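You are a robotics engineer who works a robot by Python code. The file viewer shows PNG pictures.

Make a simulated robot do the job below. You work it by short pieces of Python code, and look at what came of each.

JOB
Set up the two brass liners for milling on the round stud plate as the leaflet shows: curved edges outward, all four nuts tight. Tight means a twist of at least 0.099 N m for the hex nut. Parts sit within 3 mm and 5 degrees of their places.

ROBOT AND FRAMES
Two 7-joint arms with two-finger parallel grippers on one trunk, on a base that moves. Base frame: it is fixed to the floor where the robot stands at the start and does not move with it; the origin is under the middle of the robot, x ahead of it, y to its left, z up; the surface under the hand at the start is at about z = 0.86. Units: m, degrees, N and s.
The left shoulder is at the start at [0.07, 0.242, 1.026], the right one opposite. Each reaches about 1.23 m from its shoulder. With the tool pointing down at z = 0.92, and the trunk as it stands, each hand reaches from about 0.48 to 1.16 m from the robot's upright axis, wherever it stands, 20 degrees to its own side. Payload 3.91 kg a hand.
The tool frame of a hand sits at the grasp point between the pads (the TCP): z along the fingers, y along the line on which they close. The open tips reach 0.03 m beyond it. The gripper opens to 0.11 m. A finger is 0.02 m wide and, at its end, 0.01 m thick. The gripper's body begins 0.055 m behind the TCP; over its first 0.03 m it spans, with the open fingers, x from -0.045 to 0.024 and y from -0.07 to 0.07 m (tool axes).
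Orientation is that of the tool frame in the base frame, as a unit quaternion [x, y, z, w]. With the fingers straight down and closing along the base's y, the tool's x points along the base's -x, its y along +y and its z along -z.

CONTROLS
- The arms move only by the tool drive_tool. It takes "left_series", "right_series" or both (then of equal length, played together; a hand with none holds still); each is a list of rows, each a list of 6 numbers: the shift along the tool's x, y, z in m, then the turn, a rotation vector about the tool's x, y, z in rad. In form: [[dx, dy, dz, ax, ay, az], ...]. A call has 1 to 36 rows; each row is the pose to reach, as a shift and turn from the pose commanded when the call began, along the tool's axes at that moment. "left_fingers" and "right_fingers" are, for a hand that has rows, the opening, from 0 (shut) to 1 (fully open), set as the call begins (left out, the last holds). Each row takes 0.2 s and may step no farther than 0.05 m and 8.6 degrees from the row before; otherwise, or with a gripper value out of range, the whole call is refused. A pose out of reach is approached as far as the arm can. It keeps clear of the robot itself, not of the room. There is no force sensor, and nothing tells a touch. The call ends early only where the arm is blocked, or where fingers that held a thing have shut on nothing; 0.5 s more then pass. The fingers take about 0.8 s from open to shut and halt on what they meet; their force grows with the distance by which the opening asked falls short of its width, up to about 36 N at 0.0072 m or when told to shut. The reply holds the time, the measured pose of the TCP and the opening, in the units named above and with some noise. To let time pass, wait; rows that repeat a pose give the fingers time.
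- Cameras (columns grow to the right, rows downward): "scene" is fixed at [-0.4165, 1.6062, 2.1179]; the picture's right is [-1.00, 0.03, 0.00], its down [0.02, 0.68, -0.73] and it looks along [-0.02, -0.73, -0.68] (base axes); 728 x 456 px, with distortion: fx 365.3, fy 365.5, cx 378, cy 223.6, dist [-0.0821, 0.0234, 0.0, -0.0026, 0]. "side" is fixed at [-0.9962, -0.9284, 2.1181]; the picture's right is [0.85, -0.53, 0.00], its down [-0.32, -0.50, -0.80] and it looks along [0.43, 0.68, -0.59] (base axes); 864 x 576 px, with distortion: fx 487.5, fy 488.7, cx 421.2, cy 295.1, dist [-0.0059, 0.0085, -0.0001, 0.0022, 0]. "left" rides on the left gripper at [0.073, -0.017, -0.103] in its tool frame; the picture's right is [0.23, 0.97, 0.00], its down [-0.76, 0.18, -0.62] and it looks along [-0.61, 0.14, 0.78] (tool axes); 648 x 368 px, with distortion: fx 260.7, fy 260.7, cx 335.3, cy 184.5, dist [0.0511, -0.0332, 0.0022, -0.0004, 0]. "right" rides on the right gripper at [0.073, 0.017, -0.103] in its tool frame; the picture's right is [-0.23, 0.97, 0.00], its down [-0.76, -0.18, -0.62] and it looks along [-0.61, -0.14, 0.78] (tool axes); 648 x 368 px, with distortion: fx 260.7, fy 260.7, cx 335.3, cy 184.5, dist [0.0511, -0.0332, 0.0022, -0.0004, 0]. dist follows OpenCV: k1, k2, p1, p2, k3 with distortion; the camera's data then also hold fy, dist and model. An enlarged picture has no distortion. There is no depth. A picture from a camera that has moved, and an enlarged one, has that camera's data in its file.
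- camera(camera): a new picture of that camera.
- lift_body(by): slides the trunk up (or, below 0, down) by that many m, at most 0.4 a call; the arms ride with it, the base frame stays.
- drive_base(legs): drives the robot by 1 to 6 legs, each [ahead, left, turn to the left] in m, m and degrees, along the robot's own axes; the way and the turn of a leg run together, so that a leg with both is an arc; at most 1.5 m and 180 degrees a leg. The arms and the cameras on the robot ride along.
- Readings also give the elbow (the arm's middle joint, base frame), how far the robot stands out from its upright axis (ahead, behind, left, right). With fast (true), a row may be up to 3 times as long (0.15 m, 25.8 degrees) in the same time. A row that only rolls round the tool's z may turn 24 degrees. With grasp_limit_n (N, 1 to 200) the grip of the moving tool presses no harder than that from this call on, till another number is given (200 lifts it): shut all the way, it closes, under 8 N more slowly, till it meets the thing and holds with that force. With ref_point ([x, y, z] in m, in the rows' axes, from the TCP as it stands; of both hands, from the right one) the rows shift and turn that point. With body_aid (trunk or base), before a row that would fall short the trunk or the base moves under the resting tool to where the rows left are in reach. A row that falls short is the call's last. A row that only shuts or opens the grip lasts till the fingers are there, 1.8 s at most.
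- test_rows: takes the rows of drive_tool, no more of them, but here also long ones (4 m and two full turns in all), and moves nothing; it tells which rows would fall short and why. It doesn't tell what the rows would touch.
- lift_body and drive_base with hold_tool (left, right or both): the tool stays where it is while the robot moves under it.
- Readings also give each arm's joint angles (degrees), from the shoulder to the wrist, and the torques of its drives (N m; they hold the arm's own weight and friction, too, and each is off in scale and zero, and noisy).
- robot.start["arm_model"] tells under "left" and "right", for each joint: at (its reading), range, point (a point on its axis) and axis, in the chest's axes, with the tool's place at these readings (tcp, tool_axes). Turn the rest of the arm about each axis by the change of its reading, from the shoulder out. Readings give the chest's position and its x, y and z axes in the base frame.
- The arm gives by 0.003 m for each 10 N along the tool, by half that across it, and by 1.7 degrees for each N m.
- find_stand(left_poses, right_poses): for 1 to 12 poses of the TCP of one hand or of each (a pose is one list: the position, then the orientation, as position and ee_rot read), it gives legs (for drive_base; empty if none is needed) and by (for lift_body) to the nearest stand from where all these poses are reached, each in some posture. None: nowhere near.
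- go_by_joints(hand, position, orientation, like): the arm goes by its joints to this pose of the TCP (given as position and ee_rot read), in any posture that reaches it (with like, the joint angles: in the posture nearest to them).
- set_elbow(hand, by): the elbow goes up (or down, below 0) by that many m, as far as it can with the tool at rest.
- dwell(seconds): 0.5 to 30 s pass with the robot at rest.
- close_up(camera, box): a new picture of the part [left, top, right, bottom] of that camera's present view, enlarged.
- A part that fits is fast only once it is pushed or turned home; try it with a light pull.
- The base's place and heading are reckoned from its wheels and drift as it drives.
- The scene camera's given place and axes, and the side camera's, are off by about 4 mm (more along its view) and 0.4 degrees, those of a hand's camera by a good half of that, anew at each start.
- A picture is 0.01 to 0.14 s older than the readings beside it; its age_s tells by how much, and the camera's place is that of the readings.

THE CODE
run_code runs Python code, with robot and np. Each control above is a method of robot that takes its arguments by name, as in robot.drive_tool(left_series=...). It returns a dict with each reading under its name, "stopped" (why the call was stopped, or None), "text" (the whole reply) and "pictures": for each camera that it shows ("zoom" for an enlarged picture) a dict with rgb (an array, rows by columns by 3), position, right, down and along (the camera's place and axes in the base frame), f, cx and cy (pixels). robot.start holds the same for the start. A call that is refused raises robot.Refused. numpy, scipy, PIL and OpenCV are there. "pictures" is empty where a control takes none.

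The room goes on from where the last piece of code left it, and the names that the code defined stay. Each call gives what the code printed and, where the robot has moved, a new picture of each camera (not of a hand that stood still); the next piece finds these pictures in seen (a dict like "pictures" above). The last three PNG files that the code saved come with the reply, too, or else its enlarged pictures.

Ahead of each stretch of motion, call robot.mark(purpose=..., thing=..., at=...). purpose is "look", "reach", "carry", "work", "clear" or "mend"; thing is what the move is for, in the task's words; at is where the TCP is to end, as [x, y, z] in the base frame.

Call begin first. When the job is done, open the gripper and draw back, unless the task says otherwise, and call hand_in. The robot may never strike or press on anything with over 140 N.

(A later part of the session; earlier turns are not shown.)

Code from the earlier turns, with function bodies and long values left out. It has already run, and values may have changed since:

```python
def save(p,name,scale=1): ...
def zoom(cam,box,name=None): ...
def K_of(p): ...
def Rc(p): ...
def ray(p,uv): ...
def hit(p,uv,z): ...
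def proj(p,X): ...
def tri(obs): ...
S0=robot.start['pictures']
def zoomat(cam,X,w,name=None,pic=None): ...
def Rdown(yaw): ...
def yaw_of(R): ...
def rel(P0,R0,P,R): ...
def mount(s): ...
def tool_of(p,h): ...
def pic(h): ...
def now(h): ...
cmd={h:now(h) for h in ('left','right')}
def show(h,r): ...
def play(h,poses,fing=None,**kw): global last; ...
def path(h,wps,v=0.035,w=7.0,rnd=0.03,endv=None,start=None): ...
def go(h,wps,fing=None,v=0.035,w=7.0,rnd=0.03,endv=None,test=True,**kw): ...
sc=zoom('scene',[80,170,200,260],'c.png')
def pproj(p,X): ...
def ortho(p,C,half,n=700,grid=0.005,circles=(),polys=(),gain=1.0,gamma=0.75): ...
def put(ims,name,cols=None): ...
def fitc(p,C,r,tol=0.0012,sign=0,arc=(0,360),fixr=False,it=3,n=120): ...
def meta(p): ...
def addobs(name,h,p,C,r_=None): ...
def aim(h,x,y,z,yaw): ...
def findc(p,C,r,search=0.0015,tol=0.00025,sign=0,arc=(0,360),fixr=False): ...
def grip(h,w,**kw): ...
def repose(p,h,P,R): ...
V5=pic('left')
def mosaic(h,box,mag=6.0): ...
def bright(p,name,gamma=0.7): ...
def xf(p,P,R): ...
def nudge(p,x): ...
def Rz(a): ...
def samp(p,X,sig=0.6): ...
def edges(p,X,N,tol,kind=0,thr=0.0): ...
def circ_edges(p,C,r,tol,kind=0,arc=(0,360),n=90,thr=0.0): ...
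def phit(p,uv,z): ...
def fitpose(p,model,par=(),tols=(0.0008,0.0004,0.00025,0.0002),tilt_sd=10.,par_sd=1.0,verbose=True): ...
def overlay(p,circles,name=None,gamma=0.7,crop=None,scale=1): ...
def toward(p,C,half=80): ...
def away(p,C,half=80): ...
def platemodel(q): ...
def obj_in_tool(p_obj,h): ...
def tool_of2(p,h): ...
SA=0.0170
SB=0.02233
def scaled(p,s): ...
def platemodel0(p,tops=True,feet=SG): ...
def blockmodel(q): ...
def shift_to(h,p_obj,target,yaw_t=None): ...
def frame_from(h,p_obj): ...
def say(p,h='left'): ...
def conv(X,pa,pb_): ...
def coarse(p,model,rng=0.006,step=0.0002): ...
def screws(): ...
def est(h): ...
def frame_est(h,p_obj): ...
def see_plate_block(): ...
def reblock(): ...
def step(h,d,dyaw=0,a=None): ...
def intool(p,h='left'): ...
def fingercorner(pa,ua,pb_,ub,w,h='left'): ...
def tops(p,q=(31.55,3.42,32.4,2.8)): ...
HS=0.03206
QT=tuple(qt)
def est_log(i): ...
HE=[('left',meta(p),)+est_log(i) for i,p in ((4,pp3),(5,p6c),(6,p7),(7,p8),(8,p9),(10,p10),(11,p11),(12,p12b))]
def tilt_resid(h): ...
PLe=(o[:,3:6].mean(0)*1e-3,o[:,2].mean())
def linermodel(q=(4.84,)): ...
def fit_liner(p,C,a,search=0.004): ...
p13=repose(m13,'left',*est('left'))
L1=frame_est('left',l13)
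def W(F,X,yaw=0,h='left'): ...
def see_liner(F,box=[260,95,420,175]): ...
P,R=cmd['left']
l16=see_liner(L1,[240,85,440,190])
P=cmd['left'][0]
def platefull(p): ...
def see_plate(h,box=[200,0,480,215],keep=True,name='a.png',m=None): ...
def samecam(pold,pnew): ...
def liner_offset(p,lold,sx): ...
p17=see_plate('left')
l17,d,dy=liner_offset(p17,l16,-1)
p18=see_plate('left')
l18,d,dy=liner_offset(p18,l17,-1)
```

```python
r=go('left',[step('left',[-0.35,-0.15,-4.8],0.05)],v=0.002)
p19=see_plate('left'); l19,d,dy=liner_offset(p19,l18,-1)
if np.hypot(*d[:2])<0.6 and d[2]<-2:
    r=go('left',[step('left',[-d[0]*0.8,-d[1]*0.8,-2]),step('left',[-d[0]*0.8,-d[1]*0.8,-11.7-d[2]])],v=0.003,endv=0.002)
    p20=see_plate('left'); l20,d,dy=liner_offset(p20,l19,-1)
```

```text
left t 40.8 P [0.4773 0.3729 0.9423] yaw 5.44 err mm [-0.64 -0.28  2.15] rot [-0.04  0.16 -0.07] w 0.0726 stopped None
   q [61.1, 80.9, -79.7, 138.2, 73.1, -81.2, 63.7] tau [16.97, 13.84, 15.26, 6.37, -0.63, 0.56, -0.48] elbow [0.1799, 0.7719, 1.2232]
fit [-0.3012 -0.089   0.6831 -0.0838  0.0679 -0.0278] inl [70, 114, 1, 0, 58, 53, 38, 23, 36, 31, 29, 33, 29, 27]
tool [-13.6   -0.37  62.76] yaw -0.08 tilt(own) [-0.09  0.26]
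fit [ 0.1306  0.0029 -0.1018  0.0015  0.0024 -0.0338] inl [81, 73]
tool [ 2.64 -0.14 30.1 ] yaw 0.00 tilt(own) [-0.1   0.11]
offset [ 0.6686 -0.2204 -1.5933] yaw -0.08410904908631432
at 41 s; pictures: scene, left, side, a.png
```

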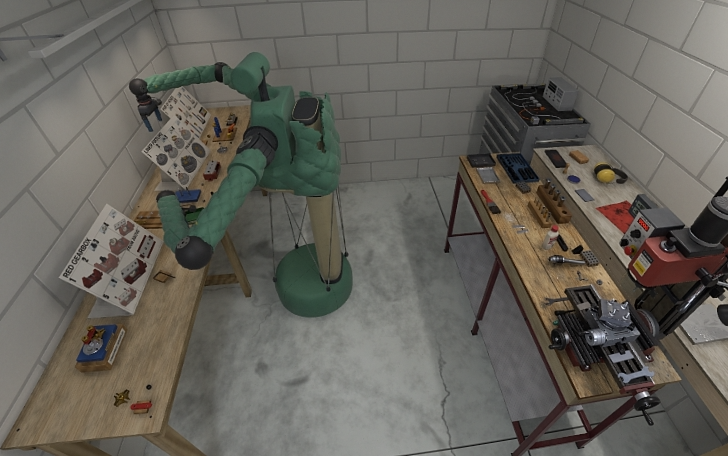

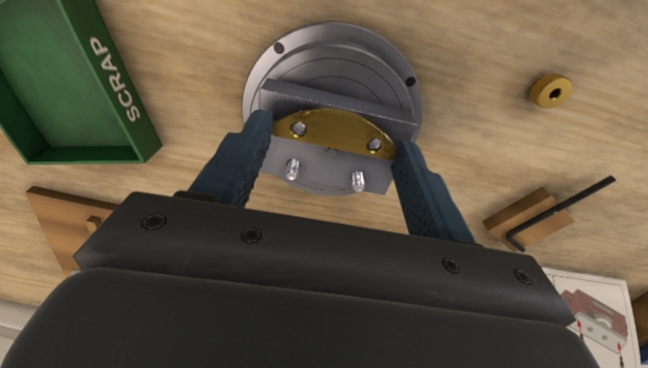

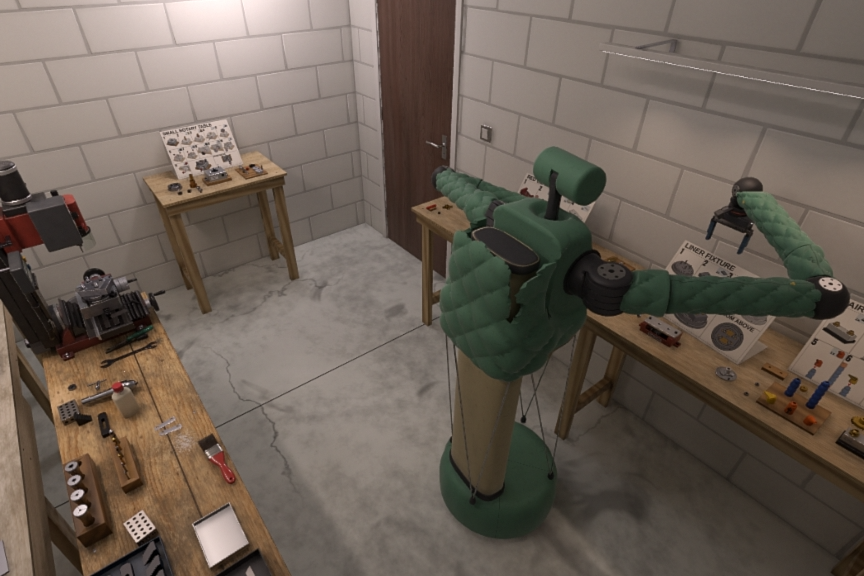

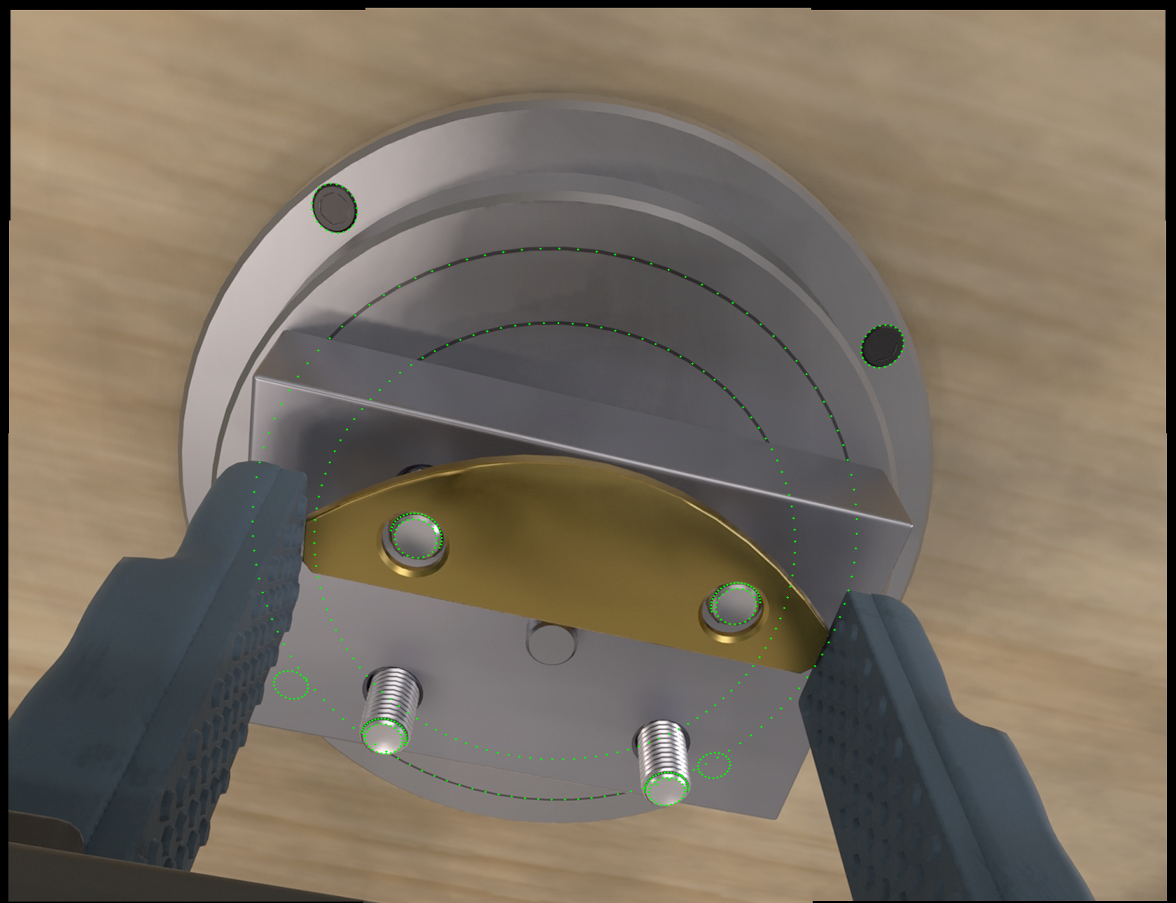

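```python
r=go('left',[step('left',[-0.9,0.2,-0.2]),step('left',[-0.9,0.2,-2.0])],v=0.0015,rnd=0.0005)
p20=see_plate('left'); l20,d,dy=liner_offset(p20,l19,-1)
if np.hypot(*d[:2])<0.55 and d[2]<-3:
    r=go('left',[step('left',[-d[0]*0.8,-d[1]*0.8,-2]),step('left',[-d[0]*0.8,-d[1]*0.8,-11.8-d[2]])],v=0.003,endv=0.002)
    p20=see_plate('left'); l20,d,dy=liner_offset(p20,l19,-1)
```

```text
left t 41.7 P [0.4765 0.3733 0.9398] yaw 5.34 err mm [-0.51  0.07  1.66] rot [-0.16  0.12 -0.17] w 0.0726 stopped None
   q [60.8, 81.0, -79.8, 138.2, 72.7, -80.9, 63.7] tau [17.34, 13.32, 15.35, 6.45, -0.44, 0.49, -0.36] elbow [0.1795, 0.7683, 1.2213]
fit [-0.2046 -0.0524  0.4306 -0.0322  0.0551 -0.0095] inl [65, 118, 0, 0, 38, 57, 38, 22, 34, 32, 40, 32, 38, 31]
tool [-14.65   0.23  60.36] yaw -0.05 tilt(own) [-0.1   0.24]
fit [ 0.0438 -0.0088  0.0845 -0.0004 -0.007   0.0112] inl [79, 86]
tool [ 2.58 -0.14 30.19] yaw 0.02 tilt(own) [-0.1   0.11]
offset [-0.3062  0.3803 -4.0837] yaw -0.06821638540308655
left t 42.6 P [0.477  0.3729 0.9331] yaw 5.40 err mm [-0.27 -0.14  2.72] rot [-0.03  0.05 -0.11] w 0.0726 stopped None
   q [60.2, 80.6, -80.1, 137.9, 71.9, -80.5, 63.8] tau [17.16, 13.17, 15.11, 6.95, -0.35, 0.5, -0.36] elbow [0.1816, 0.7694, 1.2206]
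fit [ 0.1162 -0.001  -0.1039 -0.0797  0.1176 -0.0086] inl [65, 114, 0, 1, 42, 54, 38, 19, 27, 30, 39, 37, 38, 33]
tool [-14.48  -0.61  52.76] yaw -0.08 tilt(own) [-0.08  0.26]
fit [ 0.0605  0.0887  0.0244 -0.0015  0.0008  0.0164] inl [55, 57]
tool [ 2.61 -0.15 30.13] yaw 0.02 tilt(own) [-0.1   0.11]
offset [ -0.164   -0.453  -11.6169] yaw -0.10083700859139579
at 43 s; pictures: scene, left, side, a.png
```

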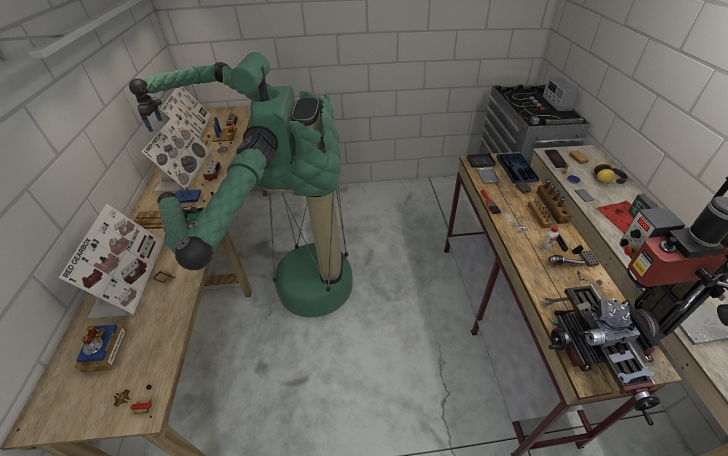

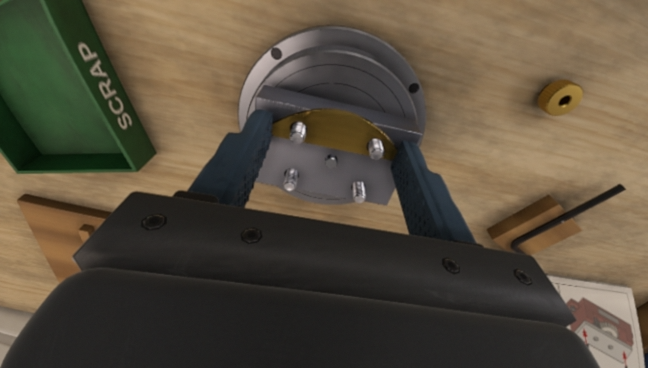

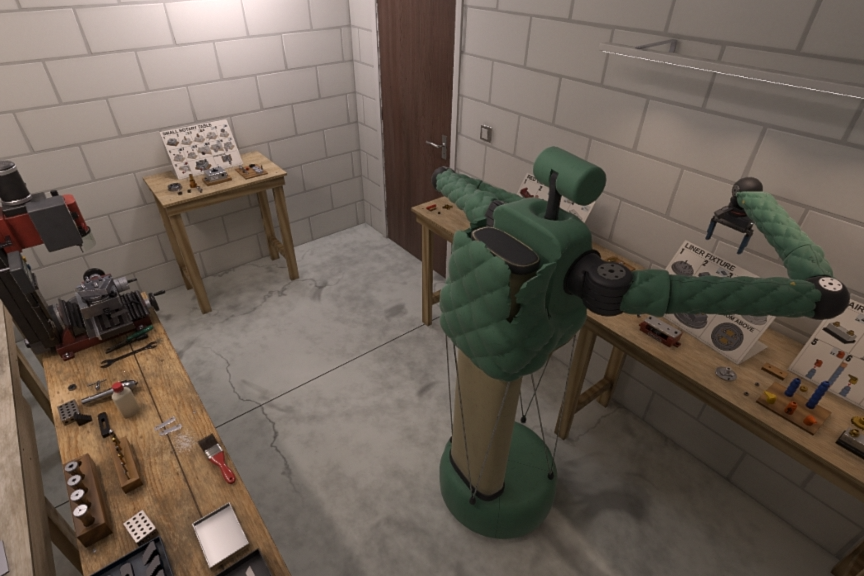

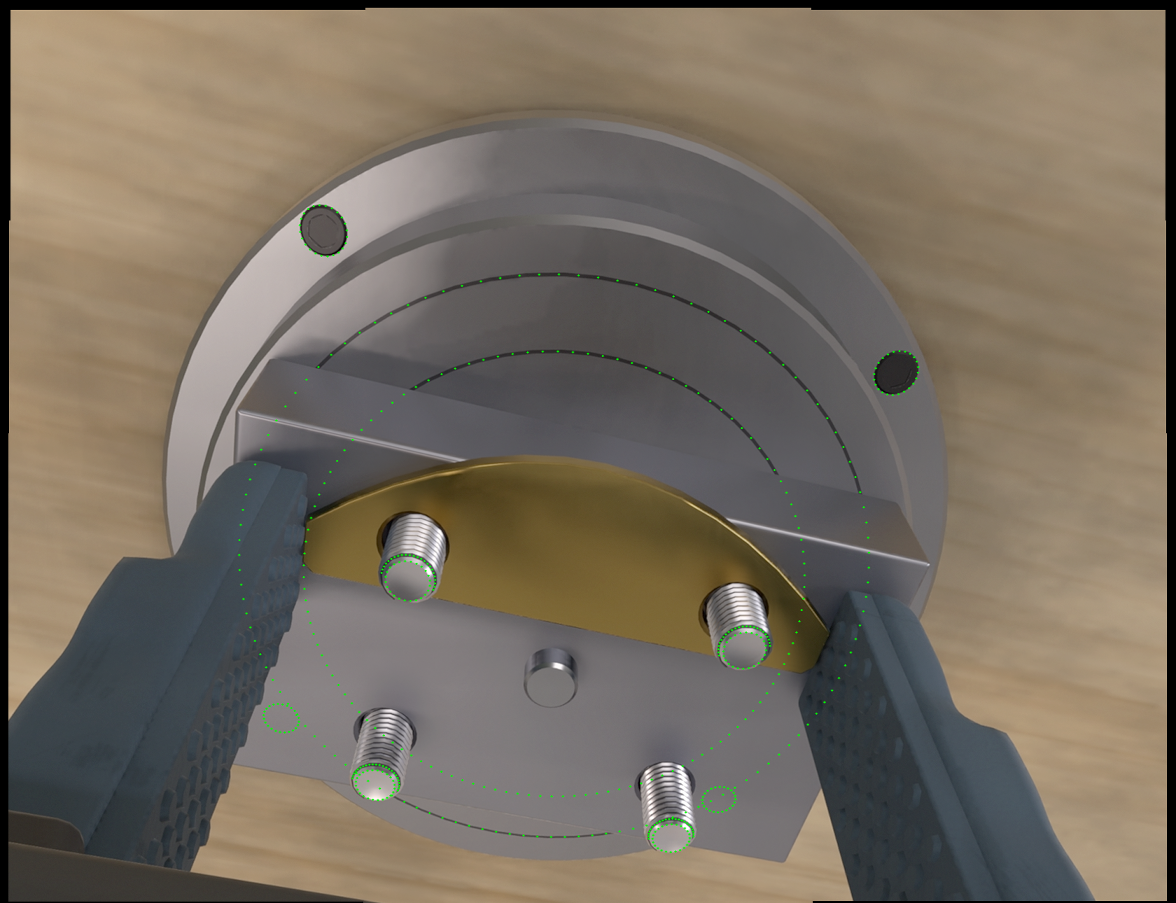

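```python
hh=phit(p13,[(1087,606),(1403,684)],0.8781); print(hh,np.linalg.norm(hh[0]-hh[1]))
print(phit(p13,[(970,636),(1465,750)],0.8781))
for z in (1.11,1.12,1.13): print(hit(S0['left'],[(520,67),(647,90),(503,0)],z))
print('lower corner',hit(seen['left'],[(310,204),(625,257)],0.862),hit(V5,[(325,198),(630,208)],0.862))
print(tri([(S0['left'],(520,67)),(sc,(193,170))]))
def segdist(a,b,c,d):
    t=np.linspace(0,1,101)[:,None]; A=a+(b-a)*t; B=c+(d-c)*t; D=np.linalg.norm(A[:,None]-B[None],axis=2); return D.min()
def elbow_at(wrist,ez,sh=np.array([0.072,0.243,1.277]),L1_=0.5415,L2_=0.5006,side=1):
    d=wrist-sh; D=np.linalg.norm(d); u=d/D; a_=(L1_**2-L2_**2+D*D)/(2*D); rr=np.sqrt(L1_**2-a_*a_)
    e1=np.cross([0,0,1],u)*side; e1/=np.linalg.norm(e1); e2=np.cross(u,e1)*side; c_=sh+a_*u
    s_=(ez-c_[2])/(rr*e2[2]); return c_+rr*(np.sqrt(1-s_*s_)*e1+s_*e2)
print(elbow_at(np.array([0.6916,0.2315,1.098]),1.1546))
wr=np.array([0.786,0.23,1.098])
for ez in (1.145,1.2,1.25,1.3,1.35):
    e=elbow_at(wr,ez); print(e,segdist(wr,e,np.array([0.60,0.36,0.86]),np.array([0.757,0.372,1.123])))
```

```text
[[0.7622 0.2321 0.8781]
 [0.8071 0.2317 0.8781]] 0.044811486220343276
[[0.7499 0.2245 0.8781]
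 [0.8212 0.2245 0.8781]]
[[0.7612 0.3856 1.11  ]
 [0.7556 0.4444 1.11  ]
 [0.7435 0.366  1.11  ]]
[[0.7602 0.3786 1.12  ]
 [0.7551 0.432  1.12  ]
 [0.7441 0.3607 1.12  ]]
[[0.7592 0.3716 1.13  ]
 [0.7546 0.4196 1.13  ]
 [0.7447 0.3555 1.13  ]]
lower corner [[0.5657 0.379  0.862 ]
 [0.5309 0.7212 0.862 ]] [[0.678 0.371 0.862]
 [0.57  0.783 0.862]]
(array([0.7538, 0.3708, 1.124 ]), array([0.0071, 0.0071]))
[0.4142 0.6444 1.1546]
[0.4549 0.6025 1.145 ] 0.060479766019398924
[0.4687 0.6035 1.2   ] 0.06406100667626863
[0.4811 0.5968 1.25  ] 0.06845232399334722
[0.4933 0.5824 1.3   ] 0.07415569328001463
[0.5055 0.5592 1.35  ] 0.08182248836947778
at 43 s; pictures: none, as the robot has not moved
```

```python
robot.mark(purpose='clear',thing='first brass liner',at=[0.50,0.36,0.985])
r=grip('left',0.082)
P=cmd['left'][0]
r=go('left',[(P[0],P[1],0.975,5.5),(0.50,0.36,0.985,-3)],rnd=0.02)
p21=see_plate('left')
robot.mark(purpose='reach',thing='second brass liner',at=[0.785,0.23,0.908])
r=robot.set_elbow(hand='left',by=0.17); last=r; show('left',r)
```

```text
left t 43.4 P [0.4771 0.3726 0.9328] yaw 5.39 err mm [-0.18 -0.36  2.34] rot [-0.03  0.11 -0.12] w 0.0814 stopped None
   q [60.2, 80.6, -80.1, 137.9, 71.9, -80.5, 63.8] tau [17.45, 14.53, 15.38, 6.66, -0.48, 0.51, -0.4] elbow [0.1816, 0.7694, 1.2206]
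left t 44.9 P [0.4976 0.3602 0.9877] yaw -2.89 err mm [-2.43  0.25  2.71] rot [0.19 0.1  0.11] w 0.0814 stopped None
   q [66.4, 78.7, -78.2, 137.7, 78.1, -85.8, 56.2] tau [19.84, 11.76, 16.19, 5.4, -0.51, 0.52, -0.42] elbow [0.2022, 0.7667, 1.2265]
fit [ 0.2571  0.0697 -0.0921 -0.0134  0.1102  0.0118] inl [85, 140, 6, 7, 55, 60, 40, 28, 40, 26, 40, 38, 40, 40]
tool [  6.56 -14.91 107.32] yaw -8.33 tilt(own) [0.06 0.28]
left t 48.2 P [0.4992 0.3598 0.9864] yaw -2.91 err mm [-0.81 -0.24  1.38] rot [0.16 0.04 0.09] w 0.0814 stopped None
   q [127.3, 71.8, -145.5, 137.8, 82.4, -68.9, 59.2] tau [21.16, -20.44, 15.32, 3.16, -0.37, 0.53, -0.44] elbow [0.238, 0.7507, 1.3623]
at 48 s; pictures: scene, left, side, a.png
```

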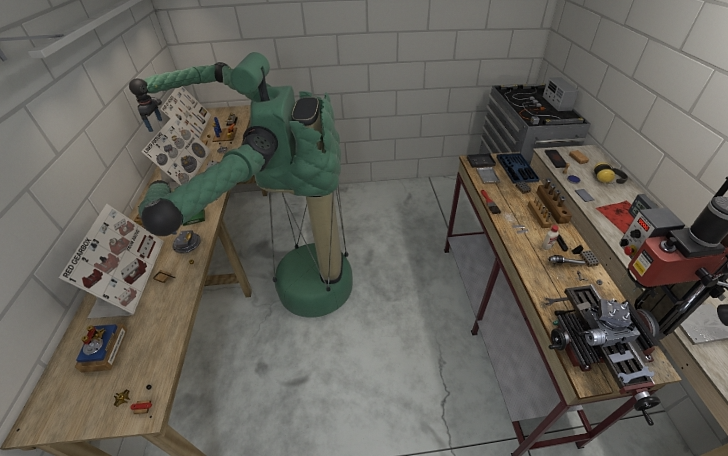

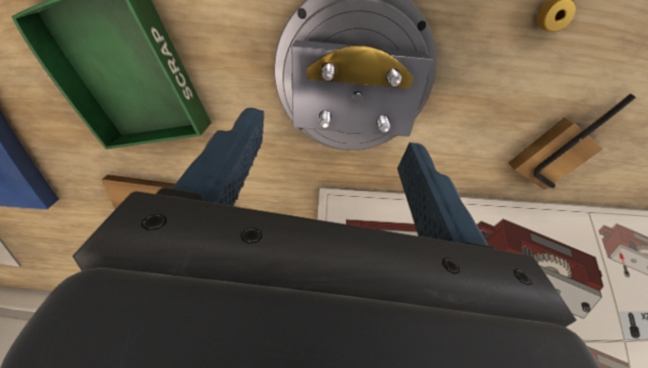

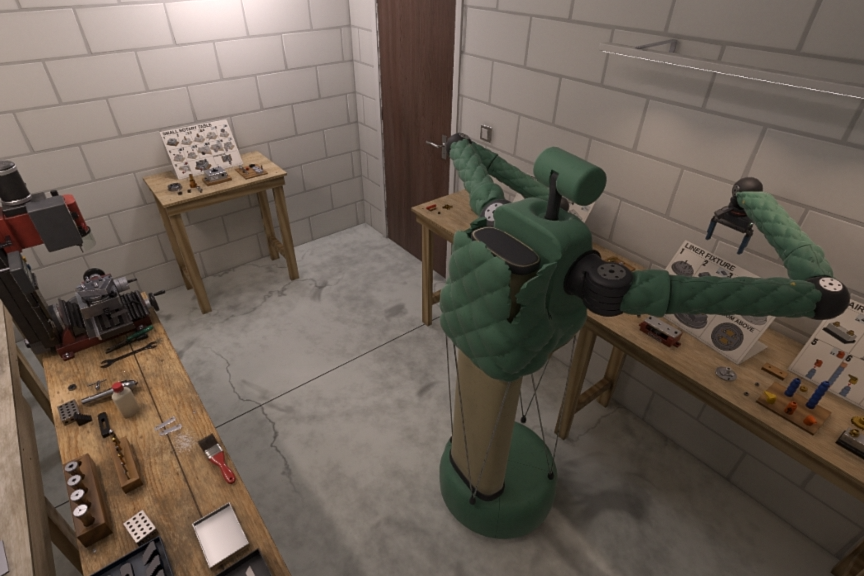

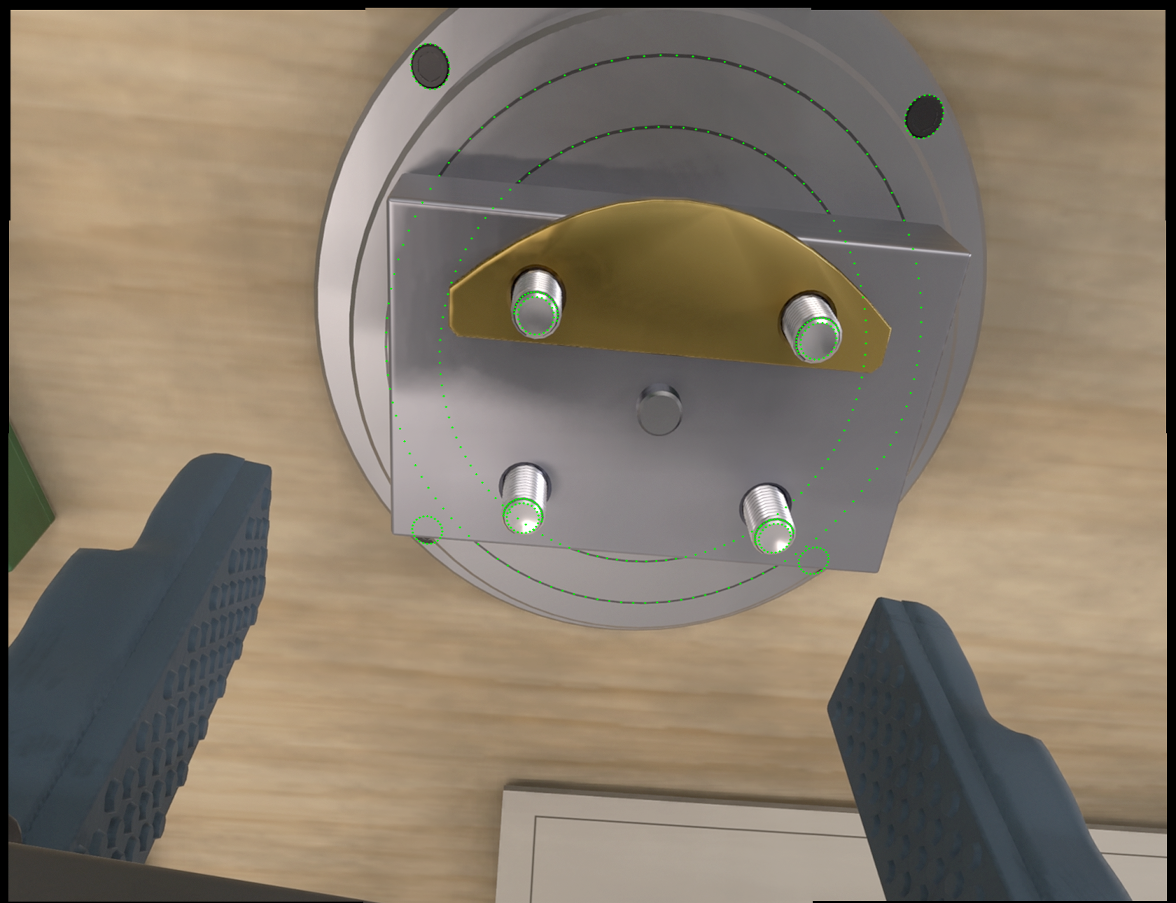

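```python
print('leaflet lower corner',phit(p21,(503/0.7,790/0.7),-0.019)@Rz(PLe[1]).as_matrix().T+PLe[0])
r=go('left',[(0.66,0.255,0.985,-64),(0.768,0.229,0.94,-90.2)],rnd=0.05)
LC=(np.array([0.605,0.36,0.86]),np.array([0.76,0.376,1.123]))
wr=est('left')[0]+[0,0,0.19]; print('forearm axis to leaflet',segdist(wr,np.array(r['left_elbow']),*LC))
m22=mosaic('left',[215,70,470,230]); p22=repose(m22,'left',*est('left'))
l22=fit_liner(p22,[0.7845,0.232,0.8781],-90.3); L2=frame_est('left',l22); print(L2); overlay(l22,linermodel(),'a.png')
```

```text
leaflet lower corner [0.6131 0.3634 0.8607]
left t 52.2 P [0.7688 0.2269 0.9413] yaw -90.10 err mm [ 0.82 -2.1   1.34] rot [0.07 0.26 0.1 ] w 0.0814 stopped None
   q [99.9, 44.1, -118.5, 103.7, 91.6, -67.4, -32.5] tau [42.87, -5.16, 19.32, 0.93, -0.41, 0.4, -0.45] elbow [0.4773, 0.5935, 1.3279]
forearm axis to leaflet 0.10194305423777257
fit [ 0.0595  0.0787 -0.2802 -0.0006  0.0016 -0.1006] inl [89, 90]
tool [  3.82 -15.59  63.39] yaw 0.11 tilt(own) [-0.17  0.16]
(array([0.7846, 0.231 , 0.8784]), np.float64(-90.1993654467791))
at 52 s; pictures: scene, left, side, a.png
```

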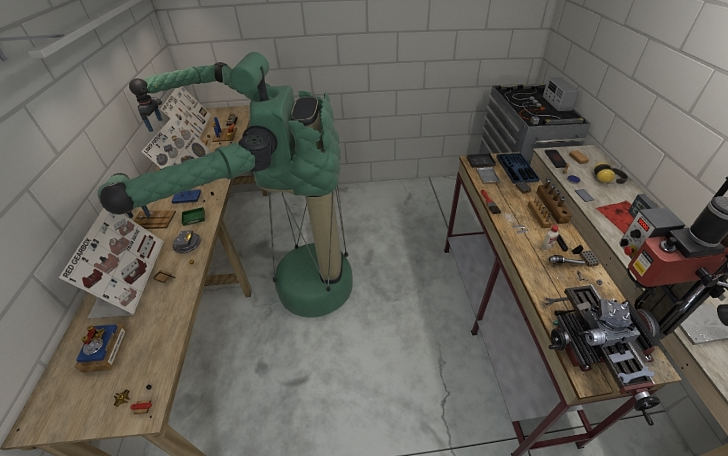

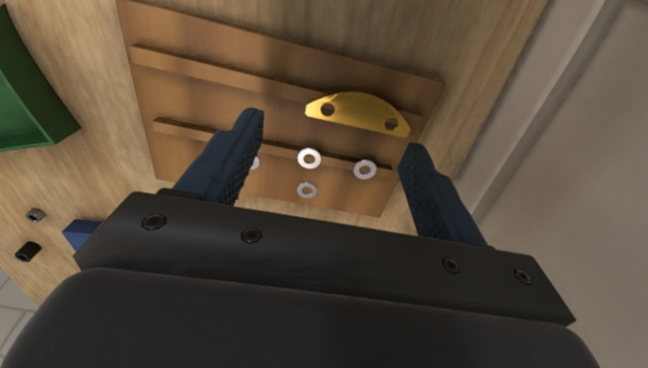

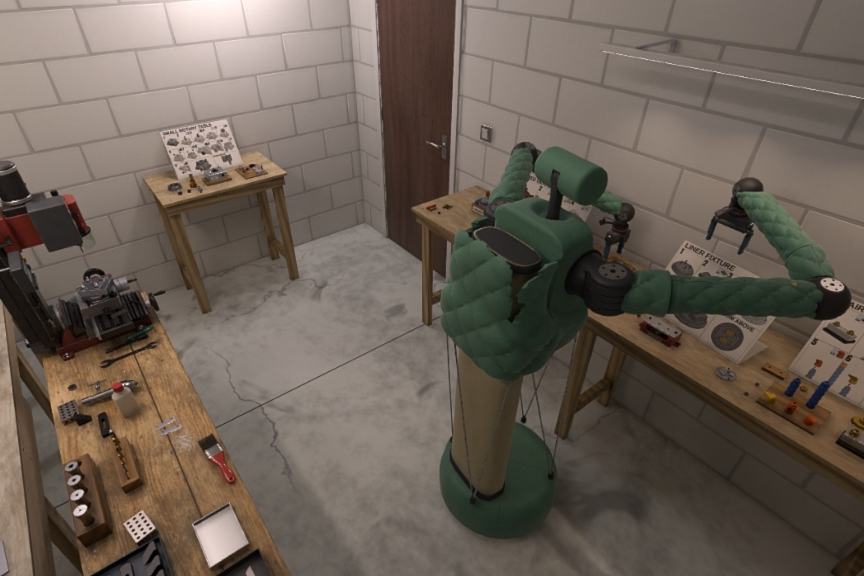

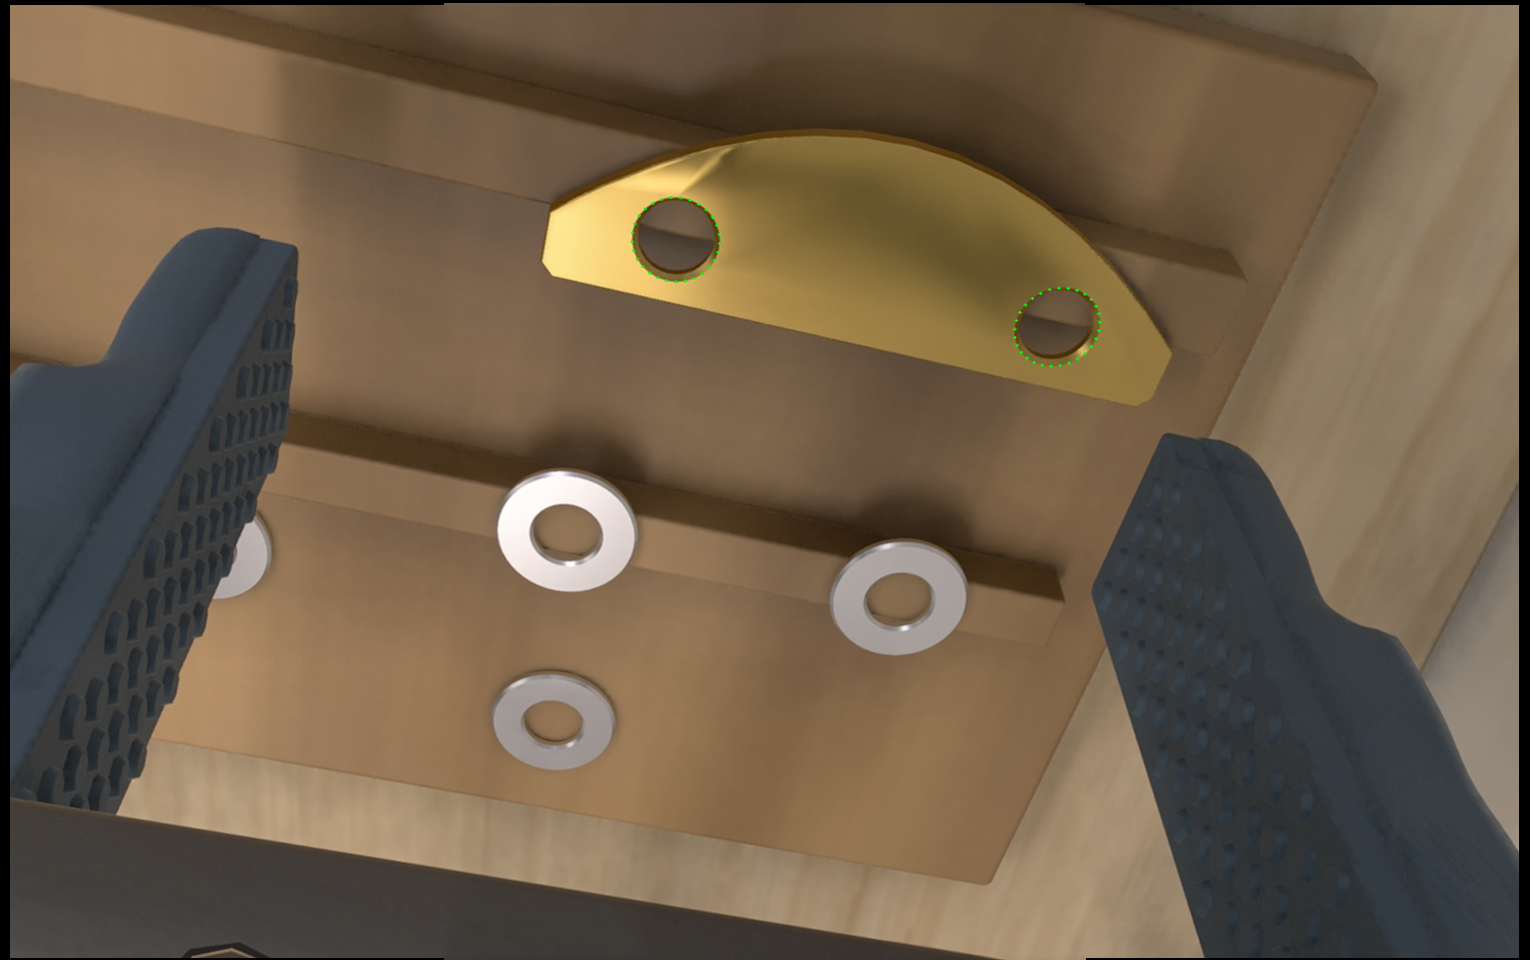

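```python
r=go('left',[W(L2,[2.5,0,45]),W(L2,[2.5,0,30.6])],v=0.012,rnd=0.008,endv=0.002)
l23=see_liner(L2,[240,85,440,230]); overlay(l23,linermodel(),'a.png')
```

```text
left t 53.5 P [0.7843 0.2292 0.9102] yaw -90.11 err mm [-0.94  0.5   2.78] rot [0.22 0.22 0.09] w 0.0814 stopped None
   q [98.1, 42.5, -119.5, 100.3, 91.4, -65.3, -34.0] tau [43.02, -4.55, 18.53, 0.32, -0.51, 0.49, -0.41] elbow [0.4896, 0.5817, 1.3154]
fit [ 0.3012  0.1302 -0.3748 -0.0016  0.0013  0.0611] inl [89, 90]
tool [ 1.83  0.7  31.12] yaw 0.17 tilt(own) [-0.15  0.23]
at 53 s; pictures: scene, left, side, a.png
```

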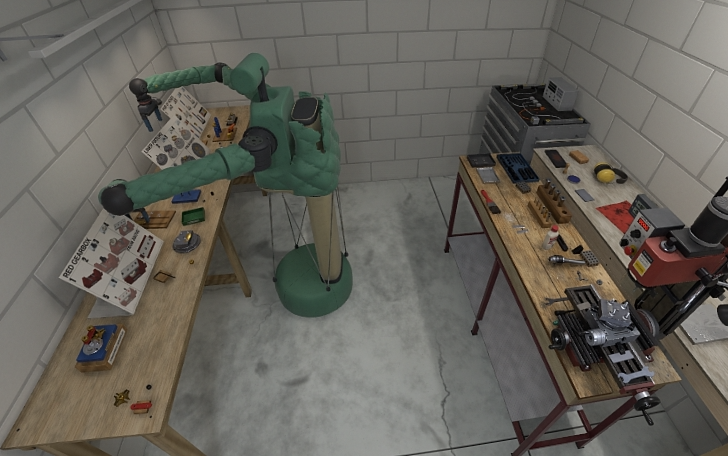

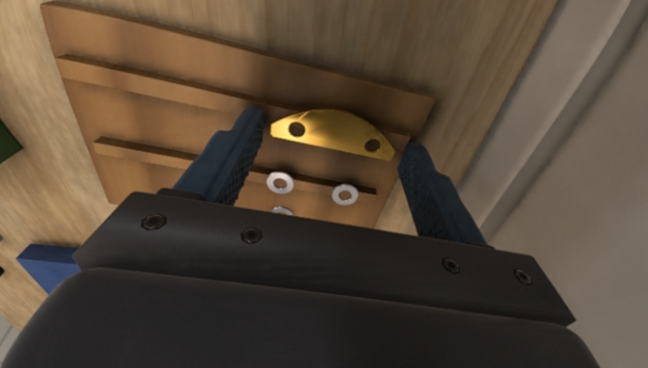

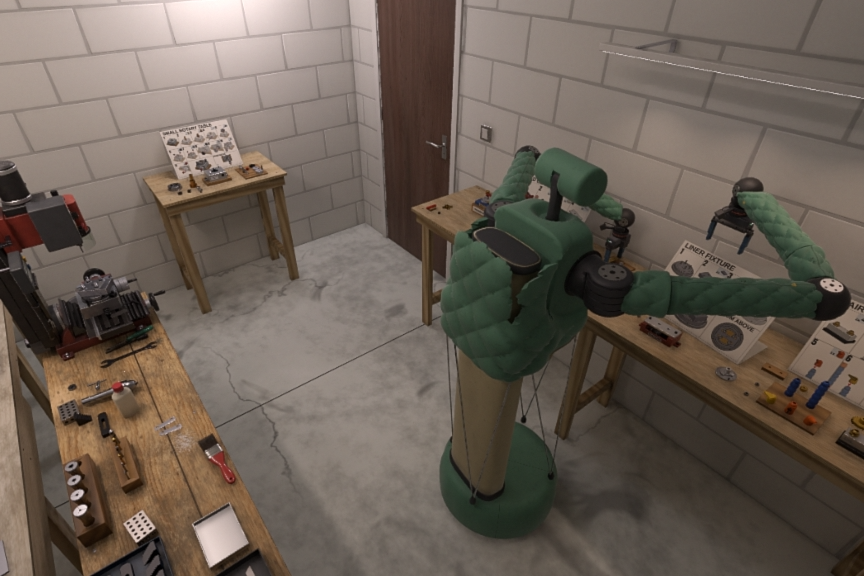

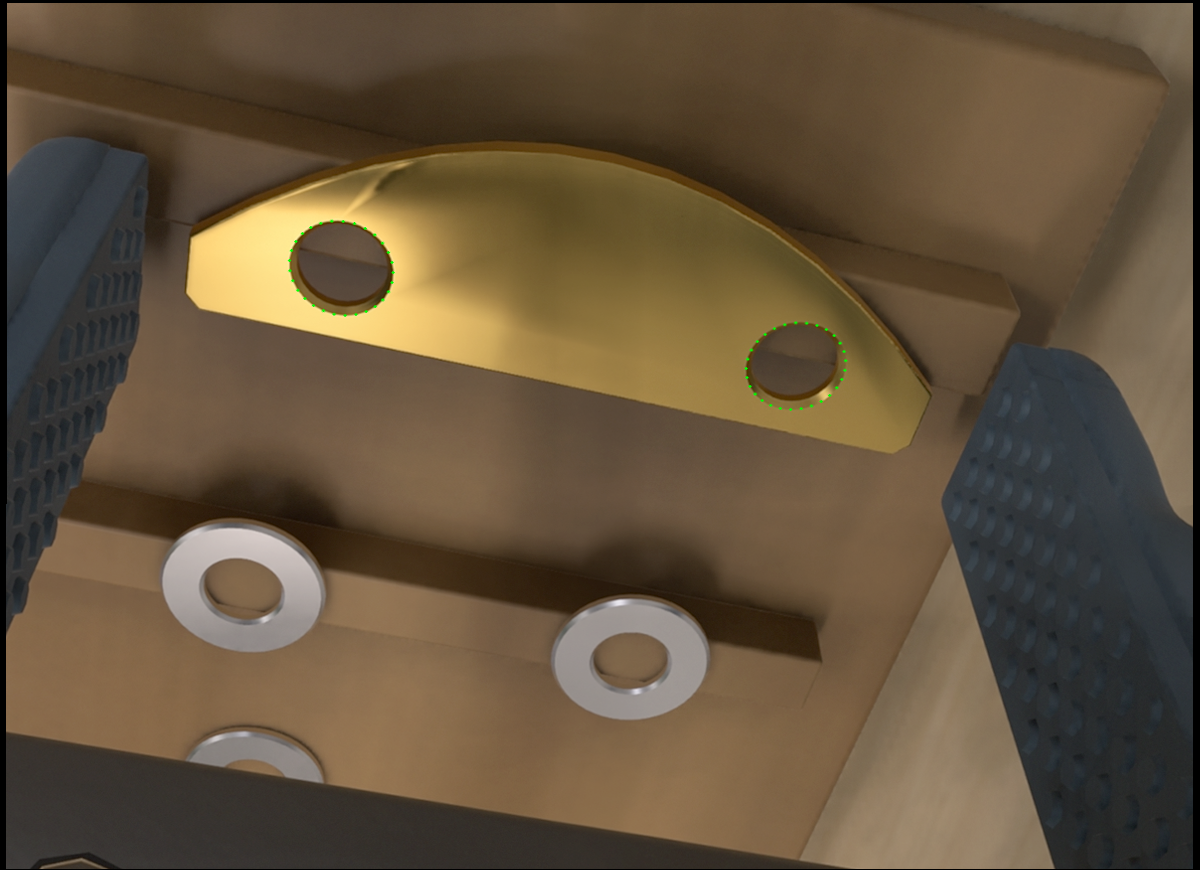

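```python
r=go('left',[step('left',[0.3,-0.7,-0.8],-0.15,a=L2[1])],v=0.0006,fing=0.077)
l24=see_liner(L2,[240,85,440,190])
z=tool_of2(l24,'left')[0][2]*1e3
if z<30.6:
    r=grip('left',0.0,grasp_limit_n=15)
    l24=see_liner(L2,[240,85,440,190])
overlay(l24,linermodel(),'a.png')
```

```text
left t 54.0 P [0.7832 0.2305 0.9084] yaw -90.18 err mm [-1.28  2.12  1.79] rot [ 0.07 -0.19  0.17] w 0.0765 stopped None
   q [98.1, 42.6, -119.6, 100.7, 90.8, -65.0, -33.6] tau [43.5, -4.35, 18.64, 0.61, -0.57, 0.5, -0.37] elbow [0.4912, 0.5857, 1.3163]
fit [-0.1519 -0.1513  0.4663 -0.0012  0.0014  0.0031] inl [84, 90]
tool [ 1.92 -0.35 30.42] yaw 0.11 tilt(own) [0.18 0.2 ]
left t 54.8 P [0.7835 0.2304 0.9083] yaw -90.16 err mm [-1.01  2.01  1.77] rot [ 0.07 -0.11  0.19] w 0.0726 stopped None
   q [98.1, 42.6, -119.5, 100.6, 90.9, -65.1, -33.6] tau [43.33, -5.19, 18.65, 1.12, -0.44, 0.48, -0.41] elbow [0.4868, 0.5853, 1.3109]
fit [-0.0954 -0.0329  0.306  -0.0014  0.0003 -0.0075] inl [84, 90]
tool [ 1.93 -0.24 30.25] yaw 0.11 tilt(own) [0.09 0.16]
at 55 s; pictures: scene, left, side, a.png
```

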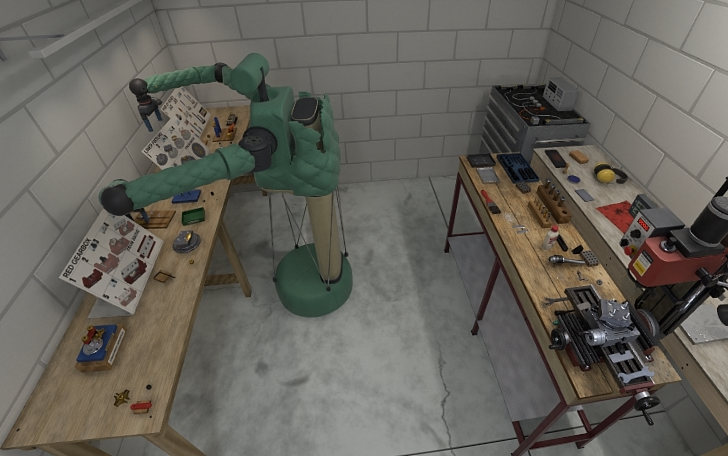

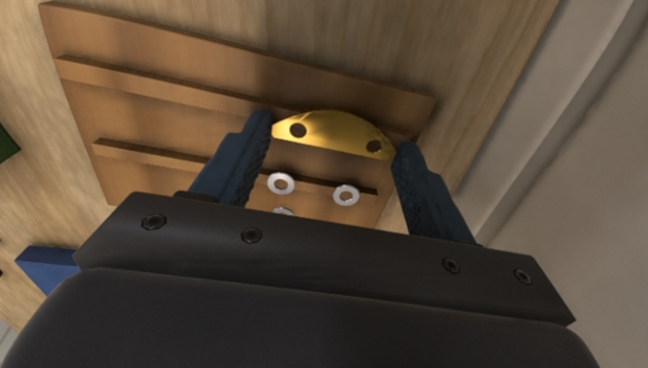

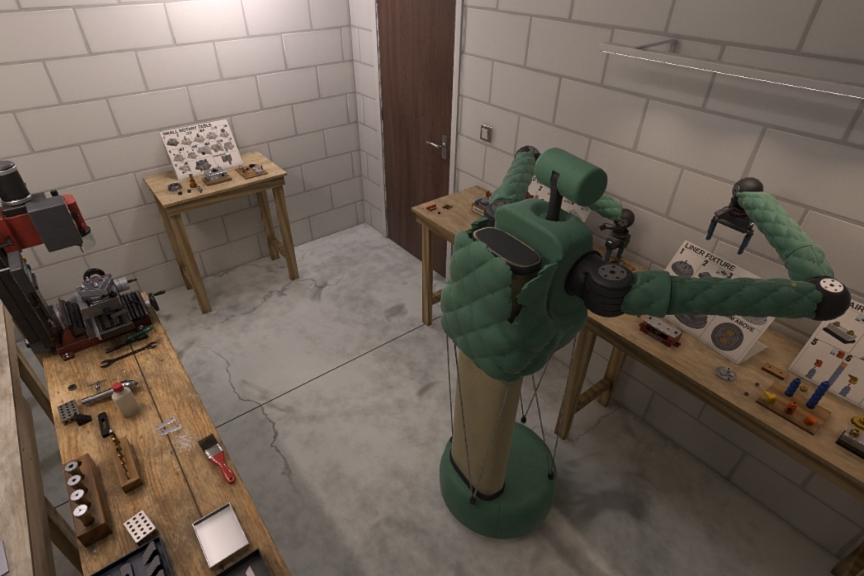

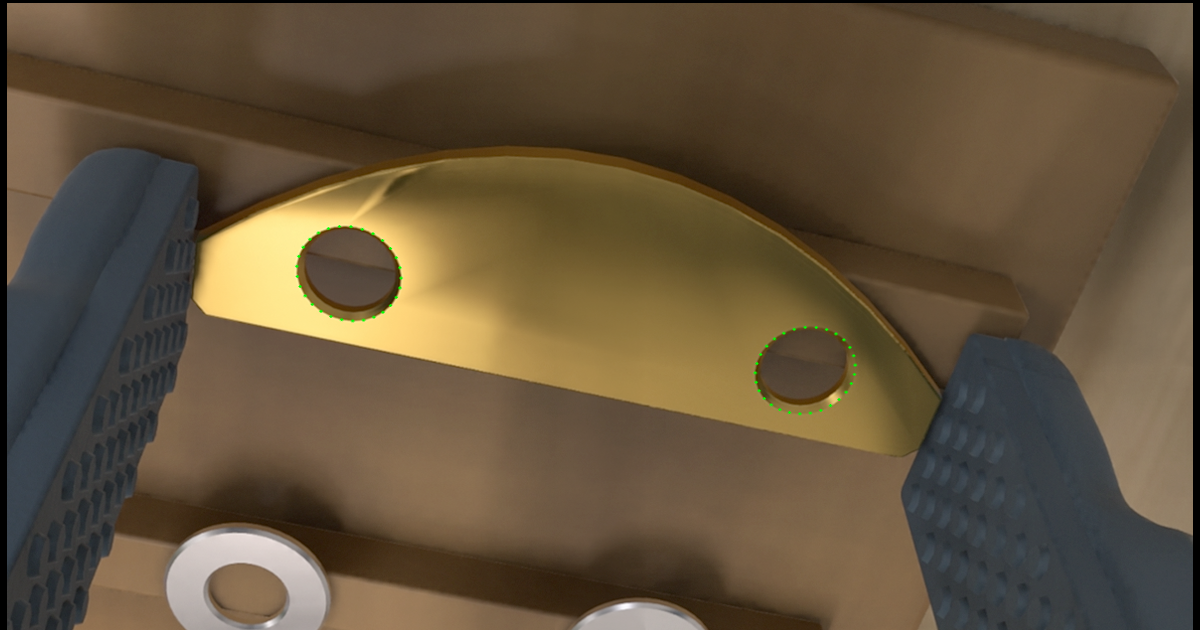

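```python
robot.mark(purpose='carry',thing='second brass liner',at=[float(v) for v in W(PLe,[15.1,0.2,52.4])[:3]])
P=cmd['left'][0]
r=go('left',[(P[0]-0.002,P[1],0.955,-90.3),(0.62,0.26,0.98,-125),W(PLe,[15.1,0.2,97],-180),W(PLe,[15.1,0.2,69.5],-180)],rnd=0.03,endv=0.002)
p25=see_plate('left'); l25,d,dy=liner_offset(p25,l24,1)
print(tilt_resid('left'))
```

```text
left t 59.2 P [0.5053 0.3754 0.9485] yaw -174.65 err mm [-1.17 -1.37  0.83] rot [-0.17  0.07 -0.12] w 0.0725 stopped None
   q [103.7, 77.5, -123.7, 135.3, 77.0, -73.4, -115.8] tau [20.68, -9.55, 16.01, 4.72, -0.56, 0.42, -0.41] elbow [0.2173, 0.7651, 1.2904]
fit [ 0.2436 -0.0211  0.3606  0.0566  0.0023 -0.0504] inl [70, 79, 60, 60, 2, 1, 17, 31, 7, 26, 12, 38, 11, 33]
tool [17.36  0.36 69.01] yaw 179.85 tilt(own) [ 0.08 -0.11]
fit [-0.0789 -0.0108  0.0288 -0.0019  0.0045 -0.003 ] inl [88, 90]
tool [ 1.95 -0.25 30.28] yaw 0.11 tilt(own) [0.09 0.16]
offset [2.1658 0.1103 4.4636] yaw -0.2570059640773852
[[   0.0337    0.1366    5.4665  490.89    374.4237  879.8014    3.8306]
 [   0.0022    0.0144    5.4841  490.5719  374.4581  880.1081    5.6538]
 [  -0.0138    0.0611    5.448   490.8416  375.3626  879.5595    5.6368]
 [   0.0332   -0.0609    5.4598  491.1132  375.3697  879.5291    5.45  ]
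 [   0.0326   -0.0343    5.4775  491.1324  374.9313  879.0761    5.4473]
 [  -0.1029   -0.1029    5.4866  490.6911  375.2308  879.9156    5.4489]
 [  -0.0242   -0.1269    5.4256  490.7801  374.4019  879.8088    5.4303]
 [   0.0392    0.1128    5.4721  490.6301  375.0356  880.0418    5.4479]
 [   0.0696    0.0515    5.4266  490.0019  374.3498  879.5992    5.3843]
 [   0.0879    0.0589    5.4529  490.4943  374.9137  880.1066    5.3723]
 [   0.0838    0.0678    5.4927  490.8399  375.1018  879.0306    5.4138]
 [   0.0323    0.0551    5.4745  490.9949  374.7353  879.2857    5.4226]
 [   0.0798    0.1175    5.4736  491.2499  374.4671  879.803     5.3944]
 [   0.0292    0.1071    5.4534  490.2367  374.1469  879.8306   -2.8752]
 [   0.0566   -0.0025    5.5154  487.8854  373.7044  879.3697 -174.6337]]
at 59 s; pictures: scene, left, side, a.png
```

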